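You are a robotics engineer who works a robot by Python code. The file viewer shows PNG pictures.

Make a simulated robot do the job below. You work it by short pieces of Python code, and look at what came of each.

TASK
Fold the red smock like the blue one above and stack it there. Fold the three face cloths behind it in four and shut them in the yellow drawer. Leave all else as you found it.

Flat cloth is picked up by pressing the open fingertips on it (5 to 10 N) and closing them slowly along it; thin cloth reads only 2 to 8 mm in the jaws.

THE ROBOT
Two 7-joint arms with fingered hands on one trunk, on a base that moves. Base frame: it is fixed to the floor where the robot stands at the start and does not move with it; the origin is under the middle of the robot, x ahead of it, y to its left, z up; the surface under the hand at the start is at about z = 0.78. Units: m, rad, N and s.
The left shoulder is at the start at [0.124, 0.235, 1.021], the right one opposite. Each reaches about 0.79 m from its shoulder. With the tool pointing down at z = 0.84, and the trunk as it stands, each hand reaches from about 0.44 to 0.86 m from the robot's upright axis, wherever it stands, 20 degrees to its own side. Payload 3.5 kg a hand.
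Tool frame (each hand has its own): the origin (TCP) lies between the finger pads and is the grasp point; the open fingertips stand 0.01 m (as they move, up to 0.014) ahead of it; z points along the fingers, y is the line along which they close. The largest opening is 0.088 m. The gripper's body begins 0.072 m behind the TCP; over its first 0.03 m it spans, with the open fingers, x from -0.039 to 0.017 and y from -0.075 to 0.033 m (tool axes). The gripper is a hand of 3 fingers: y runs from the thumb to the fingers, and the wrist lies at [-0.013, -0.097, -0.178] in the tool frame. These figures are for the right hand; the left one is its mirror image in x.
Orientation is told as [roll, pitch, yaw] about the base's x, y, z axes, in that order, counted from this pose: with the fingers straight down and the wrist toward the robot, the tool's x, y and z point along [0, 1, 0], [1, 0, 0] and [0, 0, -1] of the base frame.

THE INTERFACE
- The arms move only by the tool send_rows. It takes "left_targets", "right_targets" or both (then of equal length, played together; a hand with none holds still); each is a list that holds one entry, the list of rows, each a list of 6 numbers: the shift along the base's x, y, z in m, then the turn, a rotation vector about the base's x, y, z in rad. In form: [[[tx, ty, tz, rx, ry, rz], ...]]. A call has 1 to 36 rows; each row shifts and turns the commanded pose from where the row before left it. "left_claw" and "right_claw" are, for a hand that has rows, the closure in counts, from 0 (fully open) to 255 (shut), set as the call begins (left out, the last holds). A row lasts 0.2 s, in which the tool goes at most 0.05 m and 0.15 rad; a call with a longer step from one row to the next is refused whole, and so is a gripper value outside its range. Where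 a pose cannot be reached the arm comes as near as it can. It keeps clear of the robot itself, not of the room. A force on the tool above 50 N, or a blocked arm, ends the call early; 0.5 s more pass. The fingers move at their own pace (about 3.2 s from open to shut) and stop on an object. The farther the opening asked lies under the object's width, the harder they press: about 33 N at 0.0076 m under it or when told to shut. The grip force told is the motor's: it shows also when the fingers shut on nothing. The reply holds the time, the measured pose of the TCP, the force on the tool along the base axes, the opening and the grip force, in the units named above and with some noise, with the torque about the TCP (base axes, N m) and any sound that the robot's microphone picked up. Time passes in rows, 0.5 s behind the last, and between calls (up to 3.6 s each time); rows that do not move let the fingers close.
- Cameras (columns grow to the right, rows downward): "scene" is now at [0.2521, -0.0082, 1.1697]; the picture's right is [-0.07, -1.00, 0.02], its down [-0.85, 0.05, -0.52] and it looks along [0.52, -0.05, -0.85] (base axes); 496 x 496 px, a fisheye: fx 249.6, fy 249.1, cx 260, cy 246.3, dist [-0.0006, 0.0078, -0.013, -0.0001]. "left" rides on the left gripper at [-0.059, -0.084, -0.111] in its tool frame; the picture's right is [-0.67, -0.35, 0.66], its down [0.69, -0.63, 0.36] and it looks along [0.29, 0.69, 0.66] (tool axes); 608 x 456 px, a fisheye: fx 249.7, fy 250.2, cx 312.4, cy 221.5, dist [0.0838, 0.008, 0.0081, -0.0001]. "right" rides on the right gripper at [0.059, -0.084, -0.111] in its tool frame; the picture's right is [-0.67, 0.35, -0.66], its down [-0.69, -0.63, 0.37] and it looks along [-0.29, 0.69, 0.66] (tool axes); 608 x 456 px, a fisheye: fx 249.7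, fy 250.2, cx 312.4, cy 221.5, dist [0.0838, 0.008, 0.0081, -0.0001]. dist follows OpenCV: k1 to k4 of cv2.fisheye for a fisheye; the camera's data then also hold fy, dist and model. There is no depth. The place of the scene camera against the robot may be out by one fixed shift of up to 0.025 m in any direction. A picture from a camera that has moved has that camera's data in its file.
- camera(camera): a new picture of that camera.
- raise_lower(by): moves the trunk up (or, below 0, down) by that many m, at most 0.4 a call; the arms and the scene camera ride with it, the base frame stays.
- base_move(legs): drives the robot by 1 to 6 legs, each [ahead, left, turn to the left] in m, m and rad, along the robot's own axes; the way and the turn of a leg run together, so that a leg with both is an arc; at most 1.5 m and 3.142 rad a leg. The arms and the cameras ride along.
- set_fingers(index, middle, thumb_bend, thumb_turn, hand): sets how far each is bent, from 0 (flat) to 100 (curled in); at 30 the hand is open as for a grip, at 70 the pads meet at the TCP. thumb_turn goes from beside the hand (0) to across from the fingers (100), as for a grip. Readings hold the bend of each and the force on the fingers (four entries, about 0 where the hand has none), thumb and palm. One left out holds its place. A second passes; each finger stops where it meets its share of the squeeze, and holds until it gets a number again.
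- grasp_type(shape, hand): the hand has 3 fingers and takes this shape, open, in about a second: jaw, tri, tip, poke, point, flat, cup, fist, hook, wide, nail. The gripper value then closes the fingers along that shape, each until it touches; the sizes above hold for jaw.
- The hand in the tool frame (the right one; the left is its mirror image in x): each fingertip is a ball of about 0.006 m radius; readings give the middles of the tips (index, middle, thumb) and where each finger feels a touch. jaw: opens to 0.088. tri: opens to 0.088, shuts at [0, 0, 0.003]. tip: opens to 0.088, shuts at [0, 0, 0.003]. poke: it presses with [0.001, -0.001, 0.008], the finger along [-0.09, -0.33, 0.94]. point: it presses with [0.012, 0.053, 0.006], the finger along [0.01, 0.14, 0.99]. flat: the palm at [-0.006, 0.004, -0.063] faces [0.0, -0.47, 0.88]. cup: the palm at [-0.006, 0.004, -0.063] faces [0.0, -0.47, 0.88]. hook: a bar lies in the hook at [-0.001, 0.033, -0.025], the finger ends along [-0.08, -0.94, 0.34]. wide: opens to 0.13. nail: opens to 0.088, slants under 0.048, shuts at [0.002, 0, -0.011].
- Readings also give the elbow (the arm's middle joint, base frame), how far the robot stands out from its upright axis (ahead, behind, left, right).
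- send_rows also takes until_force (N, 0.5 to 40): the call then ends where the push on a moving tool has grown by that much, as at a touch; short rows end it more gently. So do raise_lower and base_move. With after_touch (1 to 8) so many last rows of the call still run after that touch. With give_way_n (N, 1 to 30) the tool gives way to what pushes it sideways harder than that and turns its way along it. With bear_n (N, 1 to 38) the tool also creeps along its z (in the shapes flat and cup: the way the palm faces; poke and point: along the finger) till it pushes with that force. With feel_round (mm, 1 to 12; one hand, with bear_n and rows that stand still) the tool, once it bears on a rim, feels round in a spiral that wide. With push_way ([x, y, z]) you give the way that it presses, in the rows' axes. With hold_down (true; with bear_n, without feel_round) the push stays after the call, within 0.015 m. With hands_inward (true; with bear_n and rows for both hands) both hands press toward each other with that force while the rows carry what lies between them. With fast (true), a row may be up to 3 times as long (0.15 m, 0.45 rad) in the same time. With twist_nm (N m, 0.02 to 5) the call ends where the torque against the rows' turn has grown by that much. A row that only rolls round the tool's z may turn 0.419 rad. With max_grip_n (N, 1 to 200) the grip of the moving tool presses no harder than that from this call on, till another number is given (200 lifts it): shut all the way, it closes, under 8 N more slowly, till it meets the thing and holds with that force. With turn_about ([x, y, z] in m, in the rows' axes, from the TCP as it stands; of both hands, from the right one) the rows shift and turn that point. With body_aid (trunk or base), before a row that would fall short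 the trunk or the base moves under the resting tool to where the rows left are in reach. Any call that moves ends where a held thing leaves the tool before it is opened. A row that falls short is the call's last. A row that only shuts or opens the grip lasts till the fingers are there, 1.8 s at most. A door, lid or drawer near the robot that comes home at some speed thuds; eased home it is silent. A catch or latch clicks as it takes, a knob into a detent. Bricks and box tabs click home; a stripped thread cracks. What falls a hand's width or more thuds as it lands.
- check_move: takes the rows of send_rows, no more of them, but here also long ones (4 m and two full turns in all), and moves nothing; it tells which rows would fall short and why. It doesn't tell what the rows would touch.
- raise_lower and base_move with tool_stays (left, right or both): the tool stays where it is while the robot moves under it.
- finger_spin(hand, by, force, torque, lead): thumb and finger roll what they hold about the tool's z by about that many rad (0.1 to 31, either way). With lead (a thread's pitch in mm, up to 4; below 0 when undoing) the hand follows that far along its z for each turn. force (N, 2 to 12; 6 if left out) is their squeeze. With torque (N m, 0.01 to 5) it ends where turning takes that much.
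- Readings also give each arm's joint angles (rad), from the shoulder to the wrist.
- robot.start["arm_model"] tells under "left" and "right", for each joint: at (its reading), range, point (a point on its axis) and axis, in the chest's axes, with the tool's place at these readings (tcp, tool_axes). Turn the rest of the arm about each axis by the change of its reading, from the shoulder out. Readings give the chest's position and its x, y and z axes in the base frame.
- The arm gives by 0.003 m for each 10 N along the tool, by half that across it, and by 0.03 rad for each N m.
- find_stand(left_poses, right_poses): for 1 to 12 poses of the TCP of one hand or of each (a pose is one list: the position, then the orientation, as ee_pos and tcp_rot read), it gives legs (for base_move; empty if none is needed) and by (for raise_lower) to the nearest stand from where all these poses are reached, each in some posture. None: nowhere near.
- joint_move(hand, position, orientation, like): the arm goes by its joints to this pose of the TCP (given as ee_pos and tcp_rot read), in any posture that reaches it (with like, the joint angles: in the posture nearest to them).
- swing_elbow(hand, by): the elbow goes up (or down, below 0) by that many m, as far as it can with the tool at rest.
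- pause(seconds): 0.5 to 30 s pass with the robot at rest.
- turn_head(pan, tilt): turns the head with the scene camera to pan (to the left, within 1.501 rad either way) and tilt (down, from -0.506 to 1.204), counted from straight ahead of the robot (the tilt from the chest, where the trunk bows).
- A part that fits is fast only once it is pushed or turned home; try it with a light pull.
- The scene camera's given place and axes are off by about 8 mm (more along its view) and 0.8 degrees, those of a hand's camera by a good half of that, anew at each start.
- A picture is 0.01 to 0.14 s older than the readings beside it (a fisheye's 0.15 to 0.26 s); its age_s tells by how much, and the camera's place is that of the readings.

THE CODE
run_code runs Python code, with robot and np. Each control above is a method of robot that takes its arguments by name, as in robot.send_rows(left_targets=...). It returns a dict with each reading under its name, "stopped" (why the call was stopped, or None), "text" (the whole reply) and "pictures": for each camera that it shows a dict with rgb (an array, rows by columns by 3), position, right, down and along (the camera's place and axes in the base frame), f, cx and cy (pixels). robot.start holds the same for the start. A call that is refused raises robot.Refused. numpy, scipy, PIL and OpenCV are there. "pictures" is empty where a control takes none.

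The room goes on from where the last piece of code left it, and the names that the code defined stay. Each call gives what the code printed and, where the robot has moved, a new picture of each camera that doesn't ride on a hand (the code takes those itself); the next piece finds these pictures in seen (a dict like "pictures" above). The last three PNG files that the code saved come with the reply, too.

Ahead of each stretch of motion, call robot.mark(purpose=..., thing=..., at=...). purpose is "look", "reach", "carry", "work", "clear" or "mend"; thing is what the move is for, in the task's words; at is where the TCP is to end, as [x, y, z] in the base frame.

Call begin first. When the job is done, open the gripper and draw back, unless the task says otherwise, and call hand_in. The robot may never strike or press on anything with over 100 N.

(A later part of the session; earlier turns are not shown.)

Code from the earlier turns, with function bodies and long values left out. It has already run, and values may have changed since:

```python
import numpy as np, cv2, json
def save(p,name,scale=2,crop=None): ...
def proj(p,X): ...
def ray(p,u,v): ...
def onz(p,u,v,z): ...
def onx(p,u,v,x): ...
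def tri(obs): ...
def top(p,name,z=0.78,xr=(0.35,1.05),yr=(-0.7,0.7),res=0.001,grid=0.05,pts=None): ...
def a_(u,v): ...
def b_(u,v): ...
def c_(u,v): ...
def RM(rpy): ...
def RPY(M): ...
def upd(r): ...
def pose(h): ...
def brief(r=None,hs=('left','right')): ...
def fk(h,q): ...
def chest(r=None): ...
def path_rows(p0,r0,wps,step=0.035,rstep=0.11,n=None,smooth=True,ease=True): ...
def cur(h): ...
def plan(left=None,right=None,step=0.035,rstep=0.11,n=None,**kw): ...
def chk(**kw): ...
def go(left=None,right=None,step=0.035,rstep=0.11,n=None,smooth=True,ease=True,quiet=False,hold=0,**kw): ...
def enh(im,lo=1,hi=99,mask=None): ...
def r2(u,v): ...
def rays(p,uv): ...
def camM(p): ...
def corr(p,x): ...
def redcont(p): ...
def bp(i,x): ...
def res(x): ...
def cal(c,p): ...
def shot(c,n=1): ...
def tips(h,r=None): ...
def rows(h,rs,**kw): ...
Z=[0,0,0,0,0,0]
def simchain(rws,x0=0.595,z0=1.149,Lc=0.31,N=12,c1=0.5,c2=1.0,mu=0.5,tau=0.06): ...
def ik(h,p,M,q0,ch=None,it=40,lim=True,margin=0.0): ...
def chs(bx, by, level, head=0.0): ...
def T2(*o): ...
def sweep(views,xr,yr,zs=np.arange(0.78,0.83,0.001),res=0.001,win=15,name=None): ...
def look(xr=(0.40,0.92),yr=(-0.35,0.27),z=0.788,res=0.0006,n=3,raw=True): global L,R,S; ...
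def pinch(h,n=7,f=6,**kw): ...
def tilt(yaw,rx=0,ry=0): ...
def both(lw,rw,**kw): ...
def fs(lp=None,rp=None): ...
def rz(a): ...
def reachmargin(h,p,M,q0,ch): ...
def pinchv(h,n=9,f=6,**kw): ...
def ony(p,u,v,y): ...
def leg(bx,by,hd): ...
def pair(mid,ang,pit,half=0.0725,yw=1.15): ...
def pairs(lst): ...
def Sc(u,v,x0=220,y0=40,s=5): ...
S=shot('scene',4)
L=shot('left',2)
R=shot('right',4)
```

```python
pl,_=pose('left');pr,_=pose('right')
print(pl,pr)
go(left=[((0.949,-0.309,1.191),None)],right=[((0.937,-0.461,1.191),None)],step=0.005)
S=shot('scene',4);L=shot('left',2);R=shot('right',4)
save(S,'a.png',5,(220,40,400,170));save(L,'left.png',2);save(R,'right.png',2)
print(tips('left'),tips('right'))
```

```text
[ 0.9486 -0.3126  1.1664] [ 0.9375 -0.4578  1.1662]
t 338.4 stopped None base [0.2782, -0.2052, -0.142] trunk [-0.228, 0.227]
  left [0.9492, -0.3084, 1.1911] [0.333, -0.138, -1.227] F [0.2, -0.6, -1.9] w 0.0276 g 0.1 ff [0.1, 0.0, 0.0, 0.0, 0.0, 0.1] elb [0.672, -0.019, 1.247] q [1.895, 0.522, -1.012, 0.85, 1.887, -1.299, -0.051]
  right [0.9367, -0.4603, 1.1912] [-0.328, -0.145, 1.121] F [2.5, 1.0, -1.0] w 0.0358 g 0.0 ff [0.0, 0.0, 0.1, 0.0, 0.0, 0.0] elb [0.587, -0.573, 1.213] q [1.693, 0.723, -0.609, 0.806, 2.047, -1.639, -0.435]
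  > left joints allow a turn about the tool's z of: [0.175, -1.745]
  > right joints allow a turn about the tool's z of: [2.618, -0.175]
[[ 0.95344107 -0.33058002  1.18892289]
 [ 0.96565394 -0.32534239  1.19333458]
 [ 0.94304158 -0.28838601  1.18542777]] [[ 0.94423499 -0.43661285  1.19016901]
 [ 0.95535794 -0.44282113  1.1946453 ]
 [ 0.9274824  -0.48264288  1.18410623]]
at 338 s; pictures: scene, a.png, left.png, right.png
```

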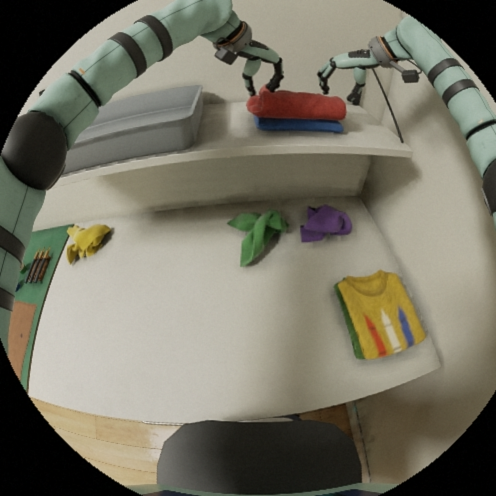

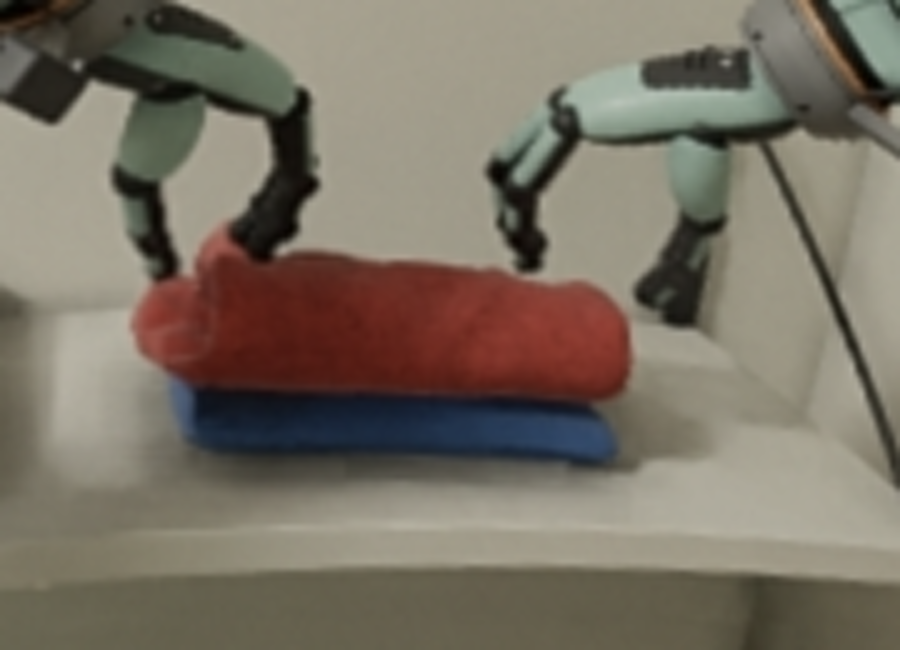

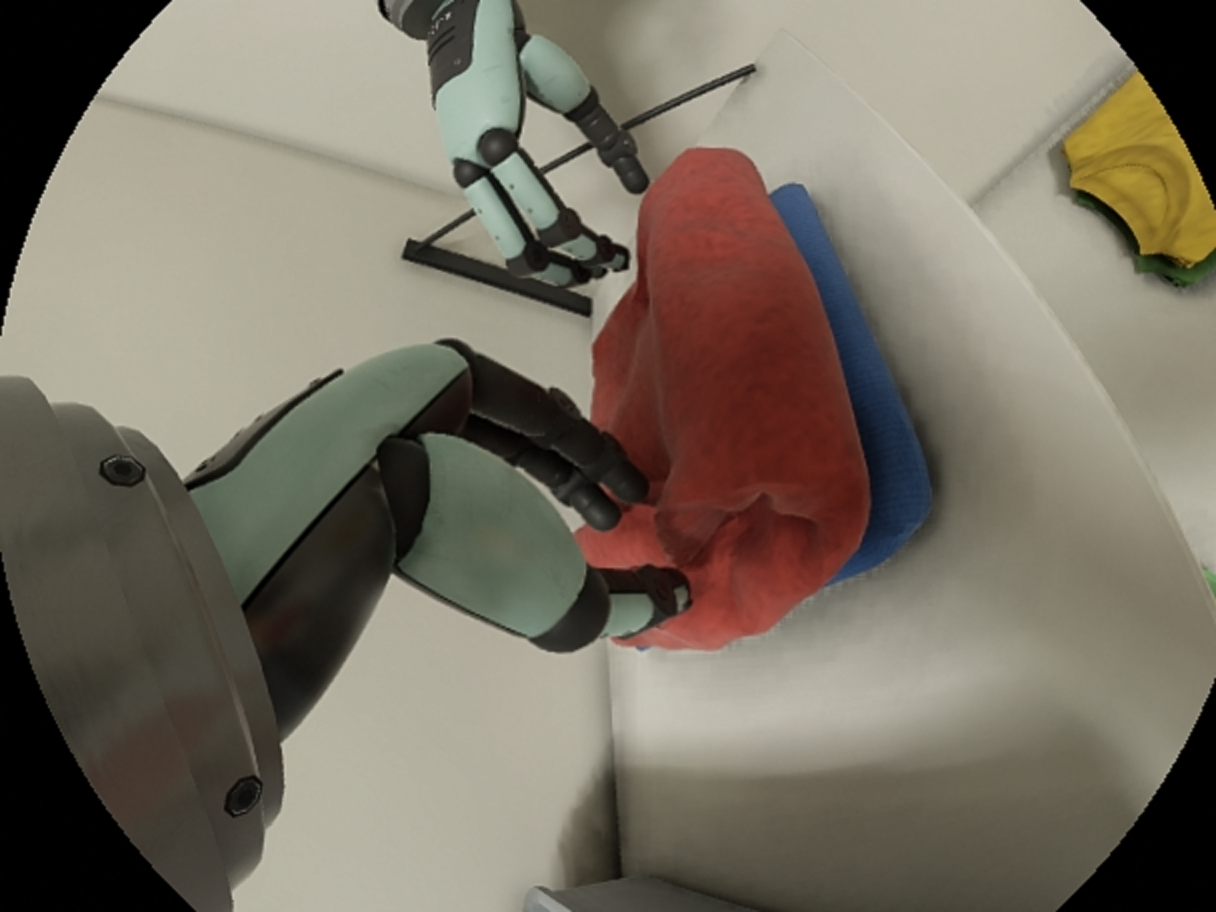

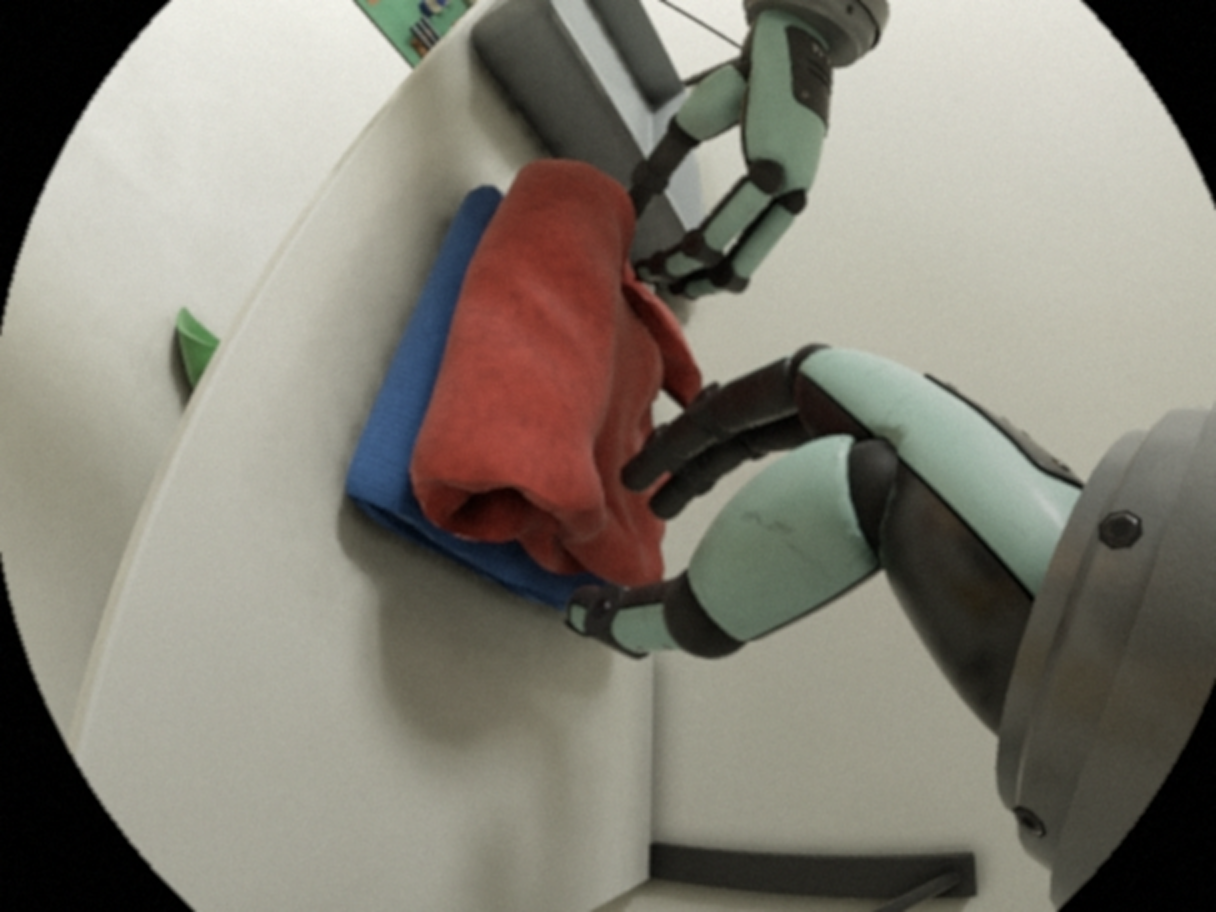

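```python
robot.mark(purpose='clear',thing='red smock',at=[0.90,-0.27,1.28])
go(left=[((0.945,-0.303,1.225),None),((0.91,-0.275,1.275),None)],right=[((0.933,-0.46,1.225),None),((0.895,-0.445,1.275),None)],step=0.025)
S=shot('scene',6);L=shot('left',3);R=shot('right',6)
save(S,'a.png',6,(230,60,380,160));save(L,'left.png',2);save(R,'right.png',2)
```

```text
t 340.1 stopped None base [0.2782, -0.2052, -0.142] trunk [-0.228, 0.227]
  left [0.9098, -0.2755, 1.2744] [0.333, -0.138, -1.227] F [-1.1, -0.4, -1.6] w 0.0346 g 0.0 ff [0.0, 0.0, 0.0, 0.0, 0.0, 0.0] elb [0.66, 0.011, 1.288] q [1.995, 0.646, -0.962, 0.969, 2.002, -1.494, 0.087]
  right [0.8952, -0.4455, 1.2751] [-0.33, -0.145, 1.121] F [3.1, -1.8, -1.5] w 0.0358 g 0.1 ff [0.0, 0.1, 0.1, 0.0, 0.0, 0.0] elb [0.574, -0.577, 1.258] q [1.831, 0.787, -0.642, 0.88, 2.161, -1.777, -0.234]
  > left joints allow a turn about the tool's z of: [0.349, -2.094]
  > right joints allow a turn about the tool's z of: [2.618, -0.175]
at 340 s; pictures: scene, a.png, left.png, right.png
```

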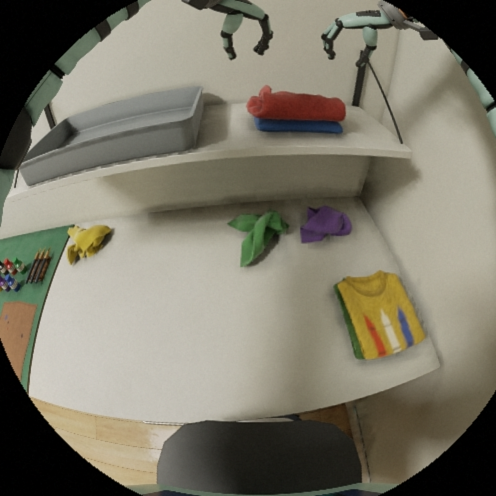

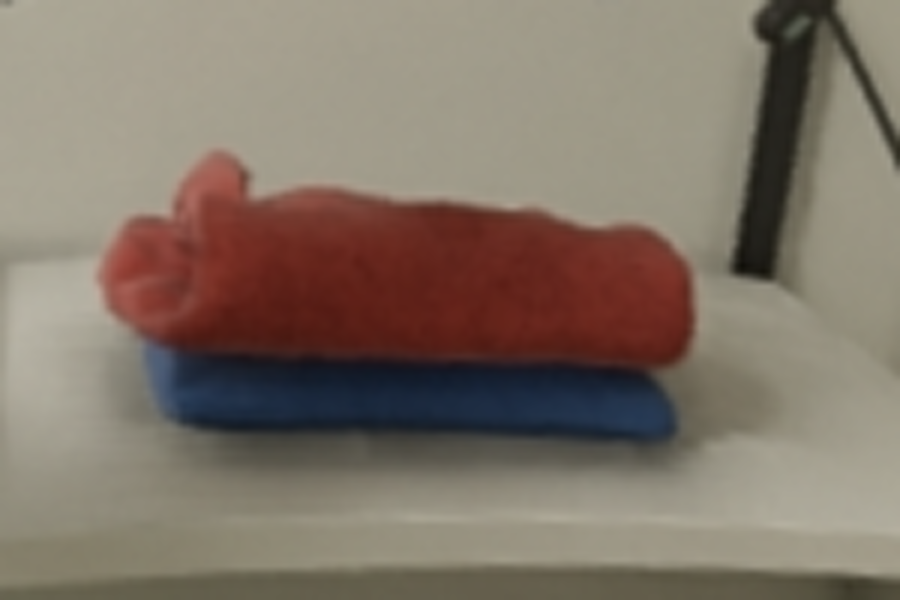

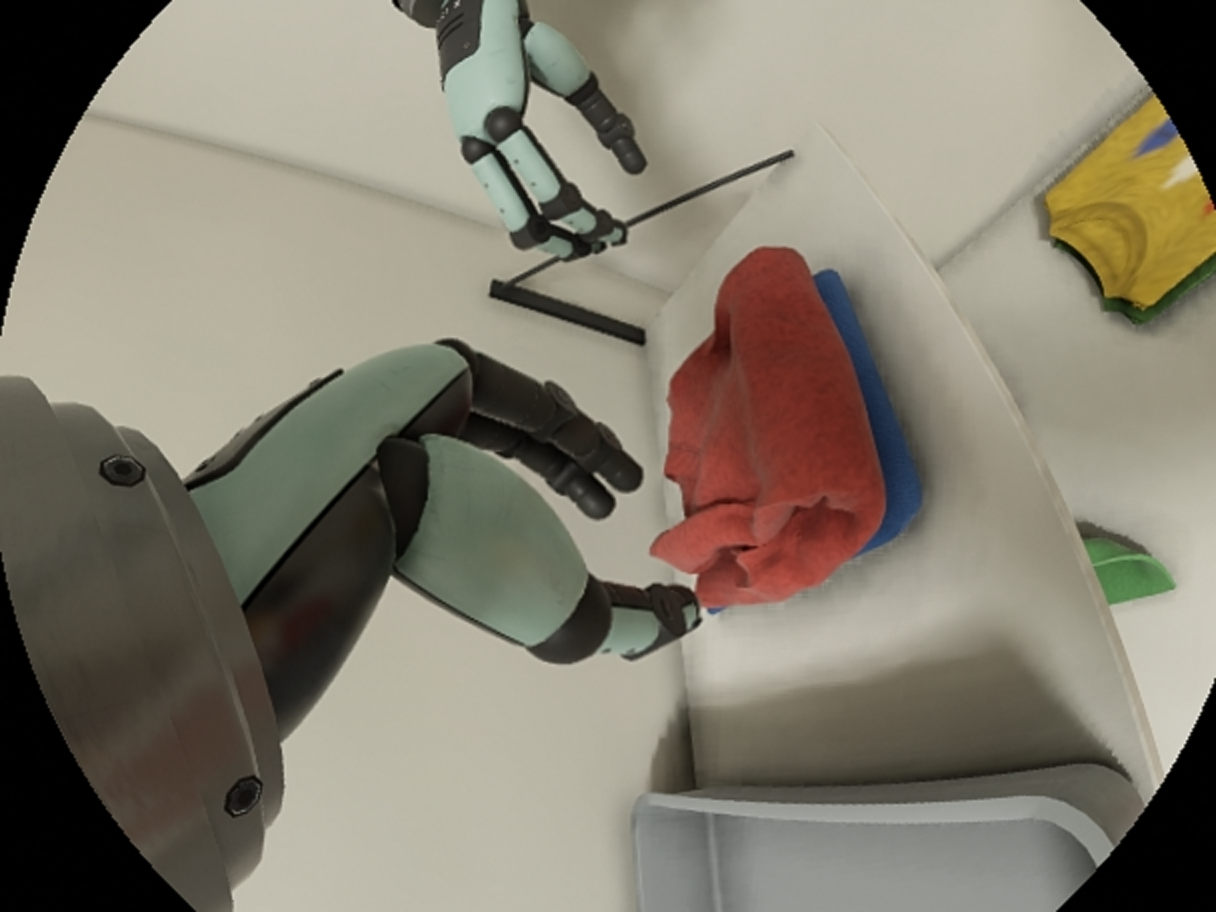

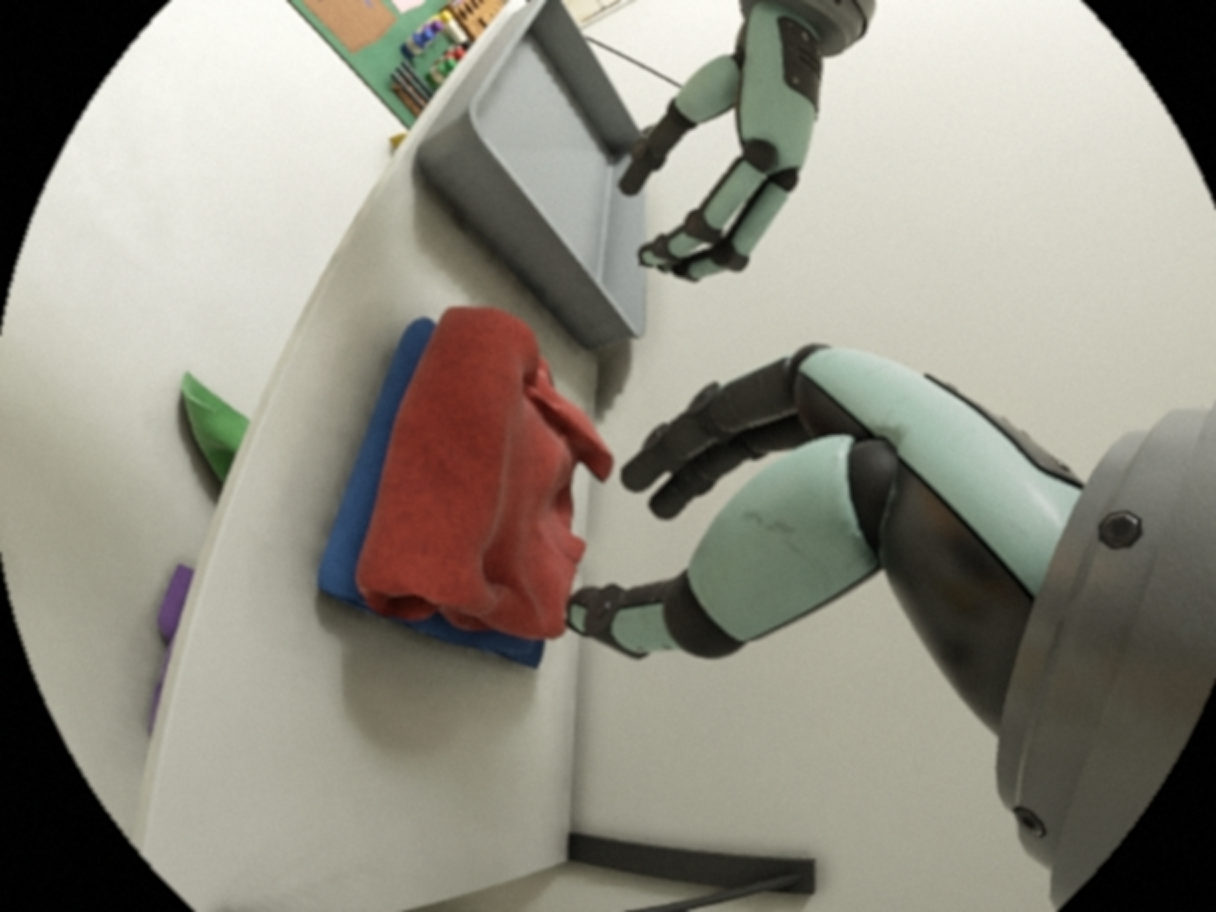

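```python
def Sc(u,v,x0=230,y0=60,s=6): return (S,u+x0*s,v+y0*s,s)
print('tip',T2((L,651,551,2),(R,608,478,2),Sc(228,152)))
print('far R corner',T2((L,672,380,2),(R,562,635,2)))
print('collar R',T2((L,666,472,2),(R,584,543,2)))
print('dent L',T2((L,750,505,2),(R,528,388,2)))
print('roll top L',T2((L,825,497,2),(R,485,308,2),Sc(200,195)))
save(L,'left.png',7,(315,115,470,315));save(R,'right.png',7,(150,145,315,340))
top(L,'a.png',z=1.165,xr=(0.85,1.10),yr=(-0.52,-0.25),res=0.0003,grid=0.05)
```

```text
tip (array([ 1.0528, -0.3442,  1.179 ]), array([0.0057, 0.002 , 0.0055]))
far R corner (array([ 1.0133, -0.4613,  1.1696]), array([0.0046, 0.0046]))
collar R (array([ 1.0393, -0.397 ,  1.1661]), array([0.0031, 0.0031]))
dent L (array([ 0.9538, -0.3278,  1.1782]), array([0.002, 0.002]))
roll top L (array([ 0.9001, -0.3087,  1.1952]), array([0.0082, 0.0063, 0.0098]))
at 340 s; pictures: left.png, right.png, a.png
```

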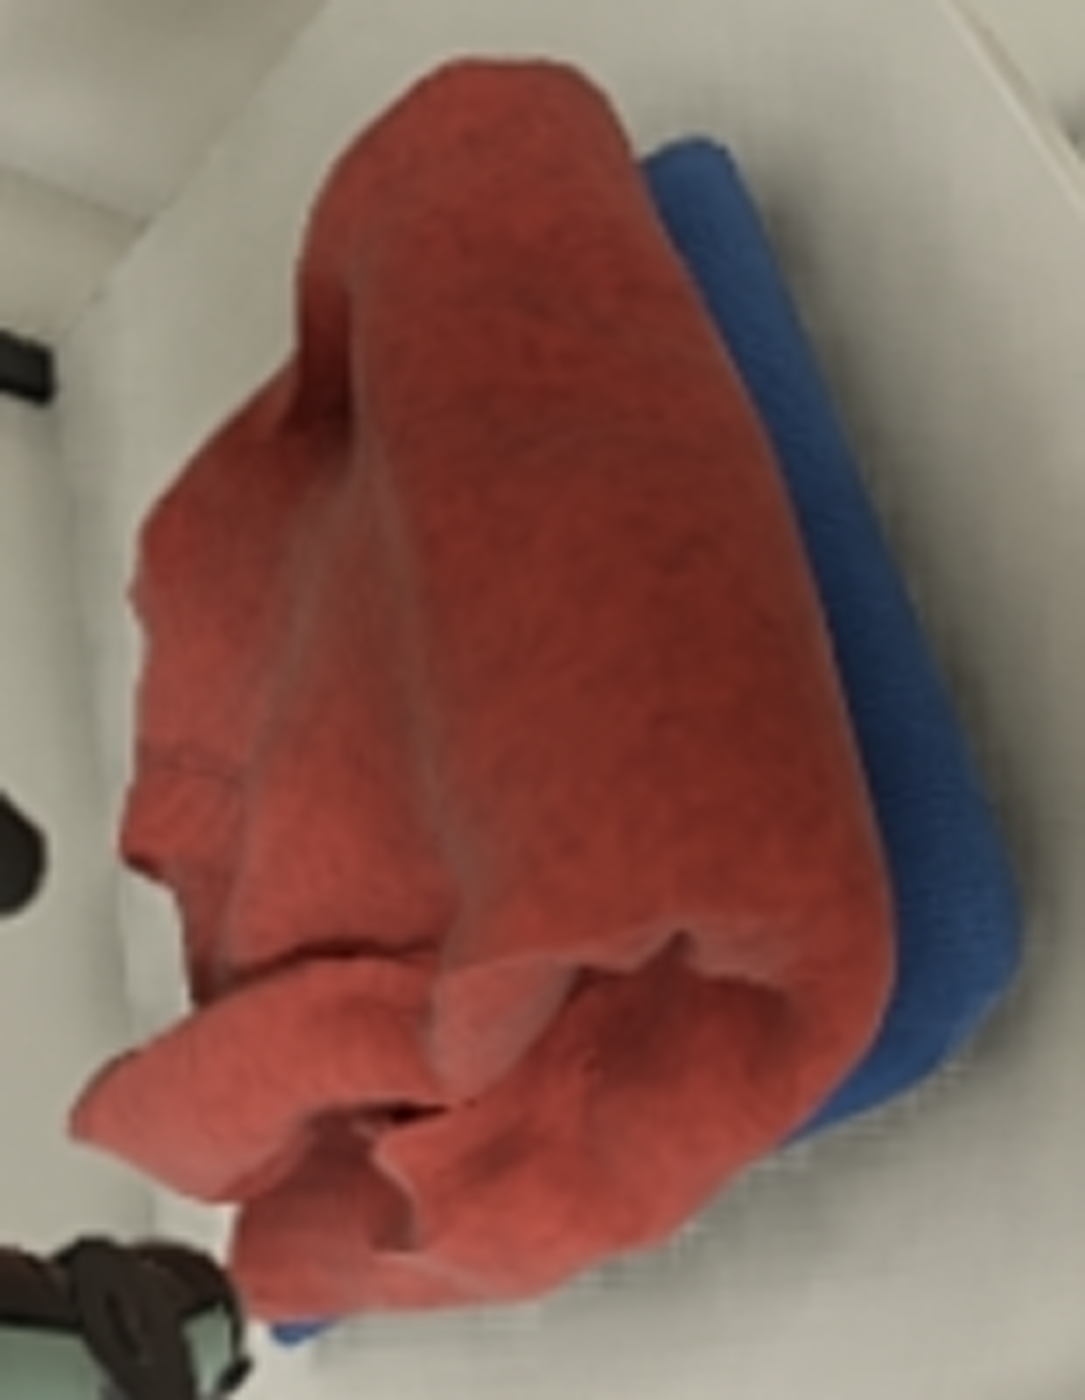

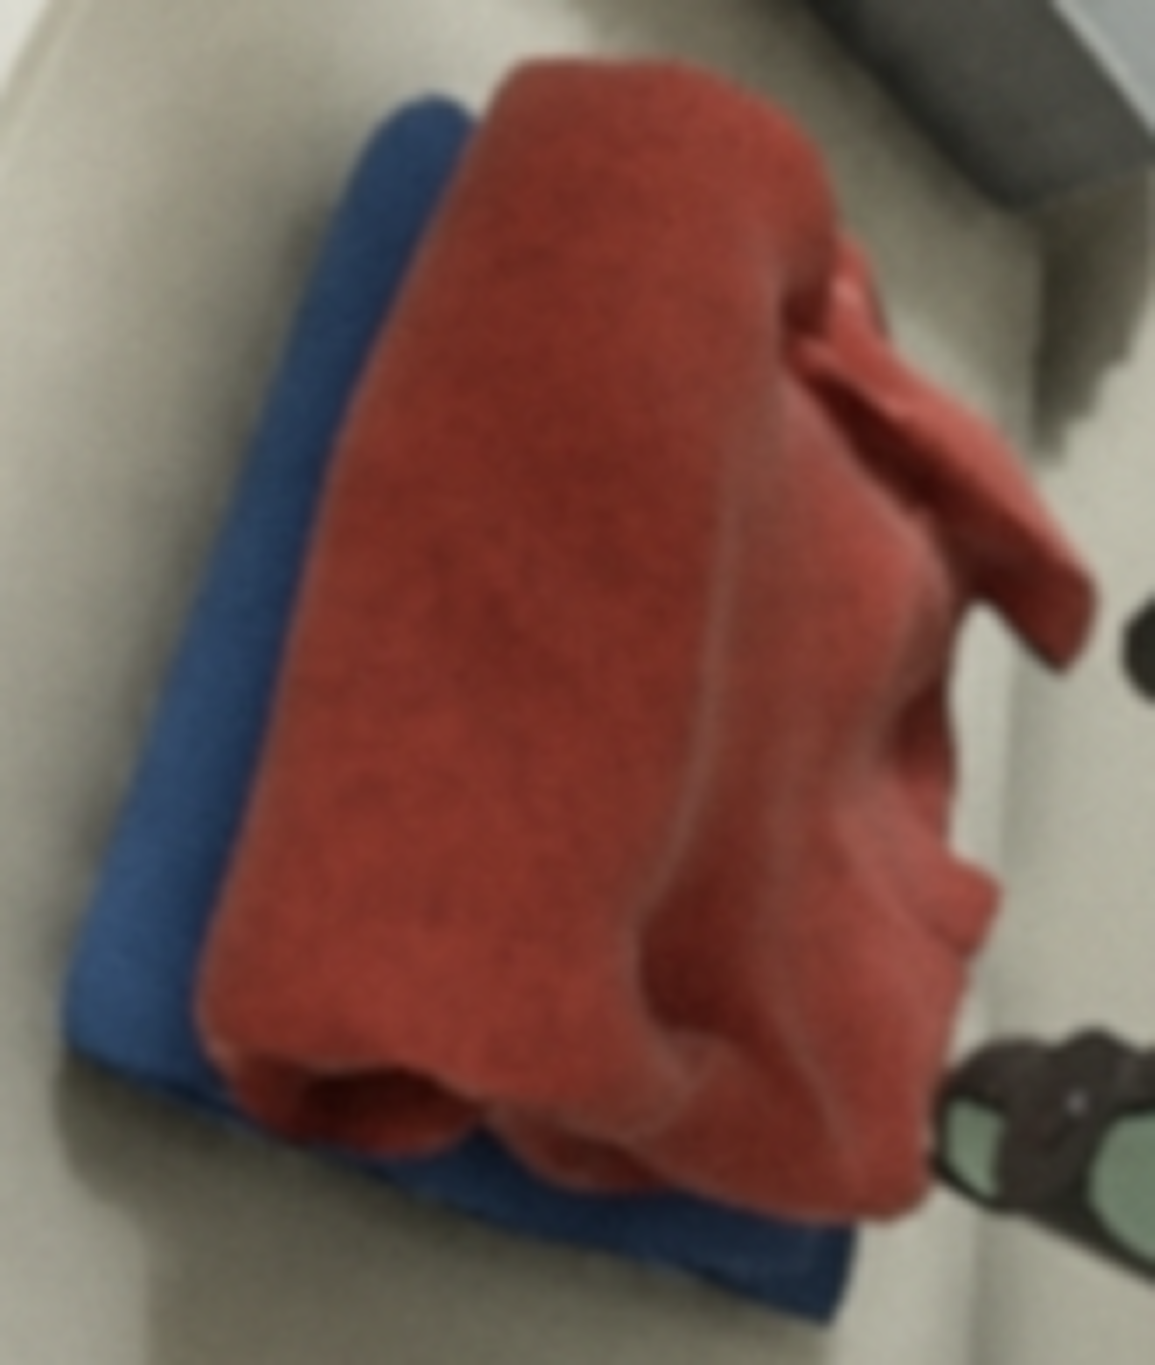

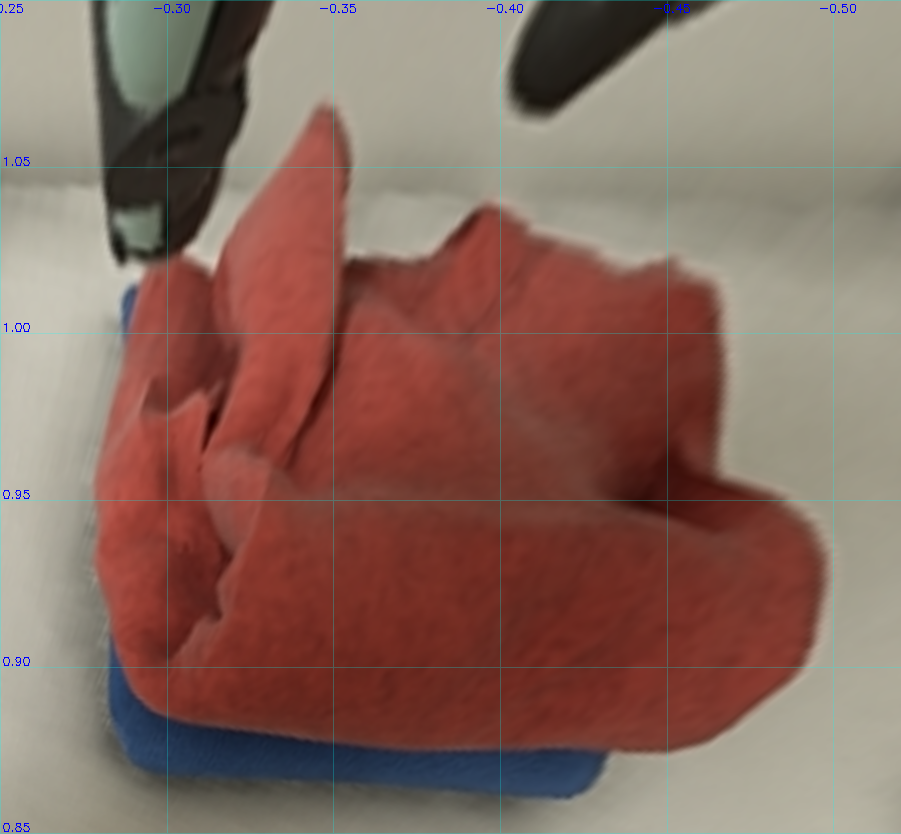

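```python
def tcp_for(h,tipw,o,tool):
    return tuple(np.array(tipw)-RM(o)@np.array(tool))
oL=tilt(-1.25,0.22,-0.55)
ft=(0.002,0.05,0.003)
path=[(1.008,-0.372,1.205),(1.012,-0.368,1.174),(1.014,-0.335,1.175),(1.014,-0.30,1.178),(1.005,-0.285,1.20)]
lw=[(tcp_for('left',p,oL,ft),oL) for p in path]
for p,o in lw: print(np.round(p,3),'thumb',(np.array(p)+RM(o)@np.array([0,-0.05,0.001])).round(3),'idx',(np.array(p)+RM(o)@np.array([-0.005,0.049,0.002])).round(3),'cam',(np.array(p)+RM(o)@np.array([-0.059,-0.084,-0.111])).round(3),'wrist',(np.array(p)+RM(o)@np.array([0.013,-0.097,-0.178])).round(3))
chk(left=lw,step=0.02)
for y in (-0.36,-0.37,-0.38):
  for u,v in ((720,455),(700,465),(735,470)):
    pass
zz,cc=sweep([L,R],(0.88,1.06),(-0.47,-0.29),zs=np.arange(1.14,1.21,0.002),res=0.001,win=21)
print(((zz[7::12,7::12]-1.0)*1000).round().astype(int));print((cc[7::12,7::12]*100).round().astype(int))
```

```text
[ 0.989 -0.326  1.208] thumb [ 0.973 -0.278  1.209] idx [ 1.002 -0.373  1.202] cam [ 0.857 -0.284  1.27 ] wrist [ 0.875 -0.268  1.366]
[ 0.993 -0.322  1.177] thumb [ 0.977 -0.274  1.178] idx [ 1.006 -0.369  1.171] cam [ 0.861 -0.28   1.239] wrist [ 0.879 -0.264  1.335]
[ 0.995 -0.289  1.178] thumb [ 0.979 -0.241  1.179] idx [ 1.008 -0.336  1.172] cam [ 0.863 -0.247  1.24 ] wrist [ 0.881 -0.231  1.336]
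[ 0.995 -0.254  1.181] thumb [ 0.979 -0.206  1.182] idx [ 1.008 -0.301  1.175] cam [ 0.863 -0.212  1.243] wrist [ 0.881 -0.196  1.339]
[ 0.986 -0.239  1.203] thumb [ 0.97  -0.191  1.204] idx [ 0.999 -0.286  1.197] cam [ 0.854 -0.197  1.265] wrist [ 0.872 -0.181  1.361]
left hand would fall short: row 6, 7 (row 6: the arm is stretched; short by 0.004 m and 0.017 rad; another posture of the arm reaches the last pose; with body_aid the robot looks for a place from which the rows are in reach)
left fingertips at the last pose, as now bent (base frame): [[0.991, -0.262, 1.197], [1.002, -0.258, 1.206], [0.979, -0.214, 1.202]]
[[172 142 178 140 172 172 172 170 202 152 150 150 140 140 176]
 [156 156 180 184 174 174 174 162 162 150 150 140 142 142 158]
 [144 180 180 184 176 174 174 172 162 178 142 204 180 158 160]
 [146 178 156 206 186 144 176 172 184 184 142 140 148 160 148]
 [140 160 206 160 210 170 176 174 186 186 154 206 148 156 146]
 [150 162 162 162 172 162 176 202 186 210 210 140 178 150 150]
 [200 162 162 162 182 180 202 204 206 180 176 176 146 170 170]
 [200 182 162 184 182 182 204 206 208 184 184 178 178 178 170]
 [182 202 172 182 180 182 204 206 208 208 208 180 180 180 188]
 [206 176 176 156 180 202 202 146 208 208 208 146 180 180 208]
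 [180 182 208 210 204 204 162 162 158 190 160 162 144 204 210]
 [180 196 196 210 184 184 164 164 172 172 206 206 202 210 210]
 [162 180 206 202 178 176 192 188 172 172 206 206 200 198 206]
 [160 140 142 194 178 198 176 186 186 186 172 192 196 192 206]
 [194 142 146 144 140 140 140 174 154 186 156 156 208 208 208]]
[[24 36 29 10 71 74 61 36 21 44 58 22 19 37 36]
 [29 21 33 21 59 62 33 27 28 44 28  8 18 20 23]
 [55 30 41 44 49 41 37 18 37 16 26 10 20 10 34]
 [62 40 47 49 16 25 35 27 36 31 32 31 34 20 32]
 [33 47 53 54 28 24 33 31 59 41 22 25 26 21 27]
 [45 41 68 55 23 23 22 35 56 38 22  9 24 18 29]
 [36 39 62 41 47 38 44 63 55 29 18 21 19 25 31]
 [37 36 42 40 54 48 57 71 60 24 17 32 37 31 30]
 [39 33 34 36 52 35 32 59 62 41 38 36 65 61 36]
 [33 38 44 20 38 45 36 26 32 37 23 29 38 37 27]
 [37 24 15 14 35 30 30 26 22 20 19 24 15 18 17]
 [43 34 23 26 21 16 19 23 25 36 38 46 22 35 37]
 [44 20 22 21 22 23 18 23 22 33 52 34 22 27 39]
 [40 35 27 13 17 34 22 24 30 31 24 18 27 18 71]
 [24 46 52 40 39 37 27 44 42 44 39 26 21 35 69]]
at 340 s; pictures: scene
```

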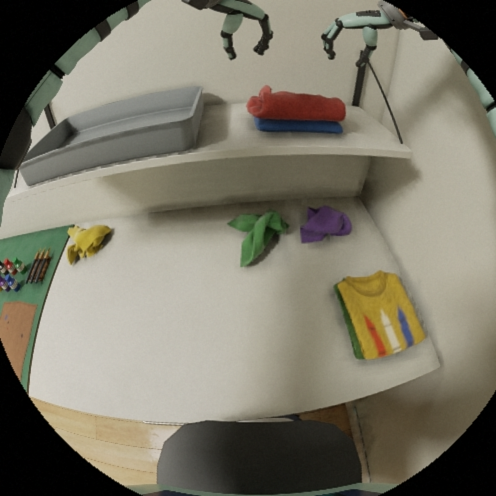

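```python
oL=tilt(-0.65,0.22,-0.48)
lw=[((0.975,-0.35,1.25),oL),((1.014,-0.372,1.207),None),((1.018,-0.369,1.178),None),((1.02,-0.335,1.178),None),((1.02,-0.30,1.18),None),((1.0,-0.292,1.215),None),((0.93,-0.31,1.25),tilt(-1.0,0,-0.3))]
rw=[((0.86,-0.47,1.275),None)]
t=chk(left=lw,step=0.02)
for p,o in lw[:6]: print((np.array(p)+RM(oL)@np.array([-0.059,-0.084,-0.111])).round(3),(np.array(p)+RM(oL)@np.array([0.013,-0.097,-0.178])).round(3))
```

```text
left hand would fall short: row 6, 7, 8, 9 (row 6: the arm is stretched; short by 0.005 m and 0.017 rad; another posture of the arm reaches the last pose; with body_aid the robot looks for a place from which the rows are in reach)
left fingertips at the last pose, as now bent (base frame): [[0.939, -0.332, 1.25], [0.95, -0.325, 1.254], [0.918, -0.288, 1.244]]
[ 0.833 -0.364  1.3  ] [ 0.828 -0.316  1.386]
[ 0.872 -0.386  1.257] [ 0.867 -0.338  1.343]
[ 0.876 -0.383  1.228] [ 0.871 -0.335  1.314]
[ 0.878 -0.349  1.228] [ 0.873 -0.301  1.314]
[ 0.878 -0.314  1.23 ] [ 0.873 -0.266  1.316]
[ 0.858 -0.306  1.265] [ 0.853 -0.258  1.351]
at 340 s; pictures: scene
```

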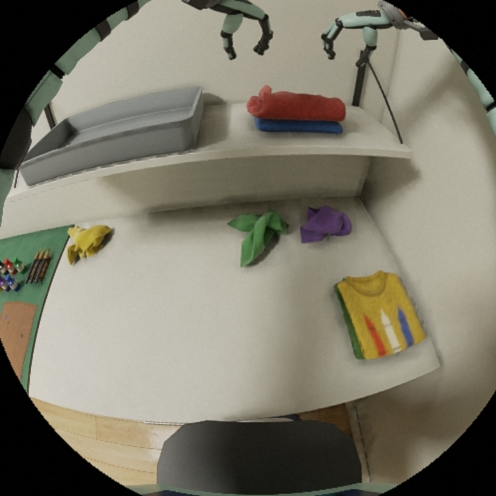

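```python
for yw,rx,ry,x in ((-0.8,0.05,-0.45,1.012),(-0.8,0.0,-0.4,1.01),(-0.9,0.1,-0.5,1.01),(-0.7,0.1,-0.45,1.008)):
    oL=tilt(yw,rx,ry)
    lw=[((0.975,-0.345,1.25),oL),((x-0.004,-0.368,1.207),None),((x,-0.367,1.178),None),((x+0.004,-0.335,1.178),None),((x+0.005,-0.30,1.18),None),((1.0,-0.292,1.215),None)]
    print(yw,rx,ry,x,'cam',(np.array(lw[2][0])+RM(oL)@np.array([-0.059,-0.084,-0.111])).round(3))
    t=chk(left=lw,step=0.02)
```

```text
-0.8 0.05 -0.45 1.012 cam [ 0.873 -0.352  1.235]
left hand would fall short: row 7, 8 (row 7: the arm is stretched; short by 0.013 m and 0.0 rad; another posture of the arm reaches the last pose; with body_aid the robot looks for a place from which the rows are in reach)
left fingertips at the last pose, as now bent (base frame): [[1.014, -0.312, 1.217], [1.022, -0.302, 1.223], [0.985, -0.273, 1.206]]
-0.8 0.0 -0.4 1.01 cam [ 0.874 -0.348  1.241]
left hand would fall short: row 7, 8 (row 7: the arm is stretched; short by 0.019 m and 0.0 rad; another posture of the arm reaches the last pose; with body_aid the robot looks for a place from which the rows are in reach)
left fingertips at the last pose, as now bent (base frame): [[1.014, -0.312, 1.218], [1.022, -0.302, 1.222], [0.985, -0.274, 1.207]]
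-0.9 0.1 -0.5 1.01 cam [ 0.87  -0.346  1.231]
left hand would fall short: row 7, 8 (row 7: the arm is stretched; short by 0.014 m and 0.0 rad; another posture of the arm reaches the last pose; with body_aid the robot looks for a place from which the rows are in reach)
left fingertips at the last pose, as now bent (base frame): [[1.012, -0.313, 1.216], [1.021, -0.305, 1.223], [0.987, -0.271, 1.208]]
-0.7 0.1 -0.45 1.008 cam [ 0.868 -0.367  1.234]
left hand would fall short: row 7, 8 (row 7: the arm is stretched; short by 0.013 m and 0.0 rad; another posture of the arm reaches the last pose; with body_aid the robot looks for a place from which the rows are in reach)
left fingertips at the last pose, as now bent (base frame): [[1.016, -0.311, 1.217], [1.023, -0.3, 1.223], [0.984, -0.275, 1.206]]
at 340 s; pictures: scene
```

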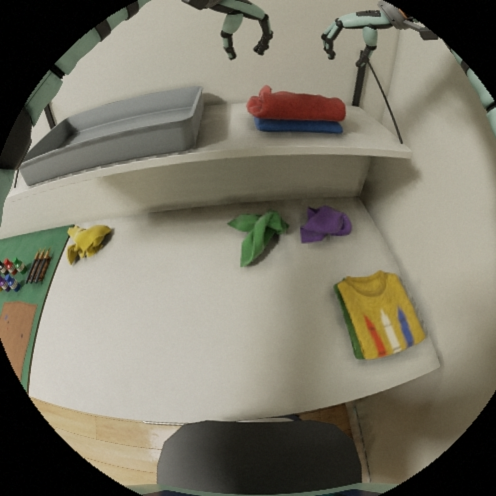

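```python
for yw,rx,ry,x in ((-1.15,0.0,-0.55,1.008),(-1.0,0.0,-0.55,1.008),(-1.3,0.0,-0.6,1.01),(-1.0,-0.1,-0.5,1.008)):
    oL=tilt(yw,rx,ry)
    lw=[((0.97,-0.34,1.25),oL),((x-0.004,-0.366,1.207),None),((x,-0.366,1.178),None),((x+0.004,-0.335,1.178),None),((x+0.005,-0.30,1.18),None),((1.0,-0.295,1.215),None)]
    print(yw,rx,ry,x,'cam',(np.array(lw[2][0])+RM(oL)@np.array([-0.059,-0.084,-0.111])).round(3),(np.array(lw[4][0])+RM(oL)@np.array([-0.059,-0.084,-0.111])).round(3))
    t=chk(left=lw,step=0.02)
```

```text
-1.15 0.0 -0.55 1.008 cam [ 0.875 -0.313  1.227] [ 0.88  -0.247  1.229]
left hand would fall short: row 7, 8, 9 (row 7: the arm is stretched; short by 0.004 m and 0.0 rad; another posture of the arm reaches the last pose; with body_aid the robot looks for a place from which the rows are in reach)
left fingertips at the last pose, as now bent (base frame): [[1.007, -0.318, 1.215], [1.017, -0.313, 1.223], [0.993, -0.272, 1.208]]
-1.0 0.0 -0.55 1.008 cam [ 0.869 -0.327  1.223] [ 0.874 -0.261  1.225]
left hand would fall short: row 9 (row 9: the arm is stretched; short by 0.008 m and 0.0 rad; another posture of the arm reaches the last pose; with body_aid the robot looks for a place from which the rows are in reach)
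left fingertips at the last pose, as now bent (base frame): [[1.01, -0.317, 1.217], [1.019, -0.31, 1.224], [0.99, -0.273, 1.206]]
-1.3 0.0 -0.6 1.01 cam [ 0.882 -0.301  1.225] [ 0.887 -0.235  1.227]
left hand would fall short: row 7, 8, 9 (row 7: the arm is stretched; short by 0.013 m and 0.0 rad; another posture of the arm reaches the last pose; with body_aid the robot looks for a place from which the rows are in reach)
left fingertips at the last pose, as now bent (base frame): [[1.003, -0.319, 1.214], [1.014, -0.315, 1.222], [0.996, -0.27, 1.21]]
-1.0 -0.1 -0.5 1.008 cam [ 0.872 -0.319  1.226] [ 0.877 -0.253  1.228]
every row is in reach
left fingertips at the last pose, as now bent (base frame): [[1.009, -0.317, 1.219], [1.019, -0.31, 1.225], [0.99, -0.274, 1.205]]
at 340 s; pictures: scene
```

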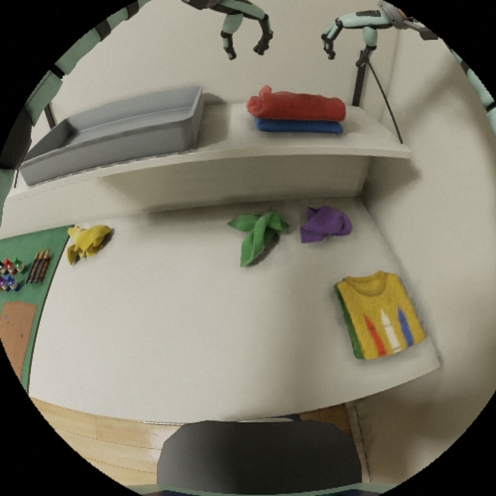

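```python
ft=(0.002,0.036,0.003)
path=[(1.005,-0.366,1.208),(1.010,-0.366,1.175),(1.012,-0.335,1.176),(1.012,-0.306,1.178),(1.003,-0.298,1.21)]
ok=False
for yw,rx,ry in ((-1.05,0.2,-0.5),(-1.05,0.15,-0.55),(-1.0,0.1,-0.5)):
    oL=tilt(yw,rx,ry)
    lw=[((0.955,-0.315,1.25),oL)]+[(tcp_for('left',p,oL,ft),oL) for p in path]+[((0.93,-0.30,1.255),tilt(-1.1,0,-0.4))]
    t=chk(left=lw,step=0.018)
    if 'every row is in reach' in t:
        ok=True;break
for p,o in lw: print(np.round(p,3),'thumb',(np.array(p)+RM(o)@np.array([0,-0.036,0.001])).round(3),'cam',(np.array(p)+RM(o)@np.array([-0.059,-0.084,-0.111])).round(3))
if ok:
    robot.mark(purpose='work',thing='red smock, smooth the left edge',at=list(map(float,lw[4][0])))
    go(left=lw,step=0.018,left_claw=85)
    S=shot('scene',6);L=shot('left',3);R=shot('right',6)
    save(S,'a.png',6,(230,60,380,160));save(L,'left.png',2);save(R,'right.png',2)
```

```text
every row is in reach
left fingertips at the last pose, as now bent (base frame): [[0.937, -0.323, 1.255], [0.948, -0.317, 1.261], [0.921, -0.277, 1.249]]
[ 0.955 -0.315  1.25 ] thumb [ 0.938 -0.283  1.247] cam [ 0.818 -0.289  1.309]
[ 0.985 -0.336  1.207] thumb [ 0.968 -0.304  1.204] cam [ 0.848 -0.31   1.266]
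[ 0.99  -0.336  1.174] thumb [ 0.973 -0.304  1.171] cam [ 0.853 -0.31   1.233]
[ 0.992 -0.305  1.175] thumb [ 0.975 -0.273  1.172] cam [ 0.855 -0.279  1.234]
[ 0.992 -0.276  1.177] thumb [ 0.975 -0.244  1.174] cam [ 0.855 -0.25   1.236]
[ 0.983 -0.268  1.209] thumb [ 0.966 -0.236  1.206] cam [ 0.846 -0.242  1.268]
[ 0.93  -0.3    1.255] thumb [ 0.915 -0.268  1.248] cam [ 0.803 -0.252  1.322]
t 344.4 stopped None base [0.2782, -0.2052, -0.142] trunk [-0.228, 0.227]
  left [0.9296, -0.2996, 1.2553] [0.365, -0.178, -1.133] F [1.1, 0.1, -2.0] w 0.0588 g 0.2 ff [0.0, 0.1, 0.1, 0.0, 0.1, 0.1] elb [0.661, -0.005, 1.286] q [2.007, 0.599, -1.072, 0.948, 1.881, -1.335, 0.148]
  > left joints allow a turn about the tool's z of: [0.349, -1.745]
at 344 s; pictures: scene, a.png, left.png, right.png
```

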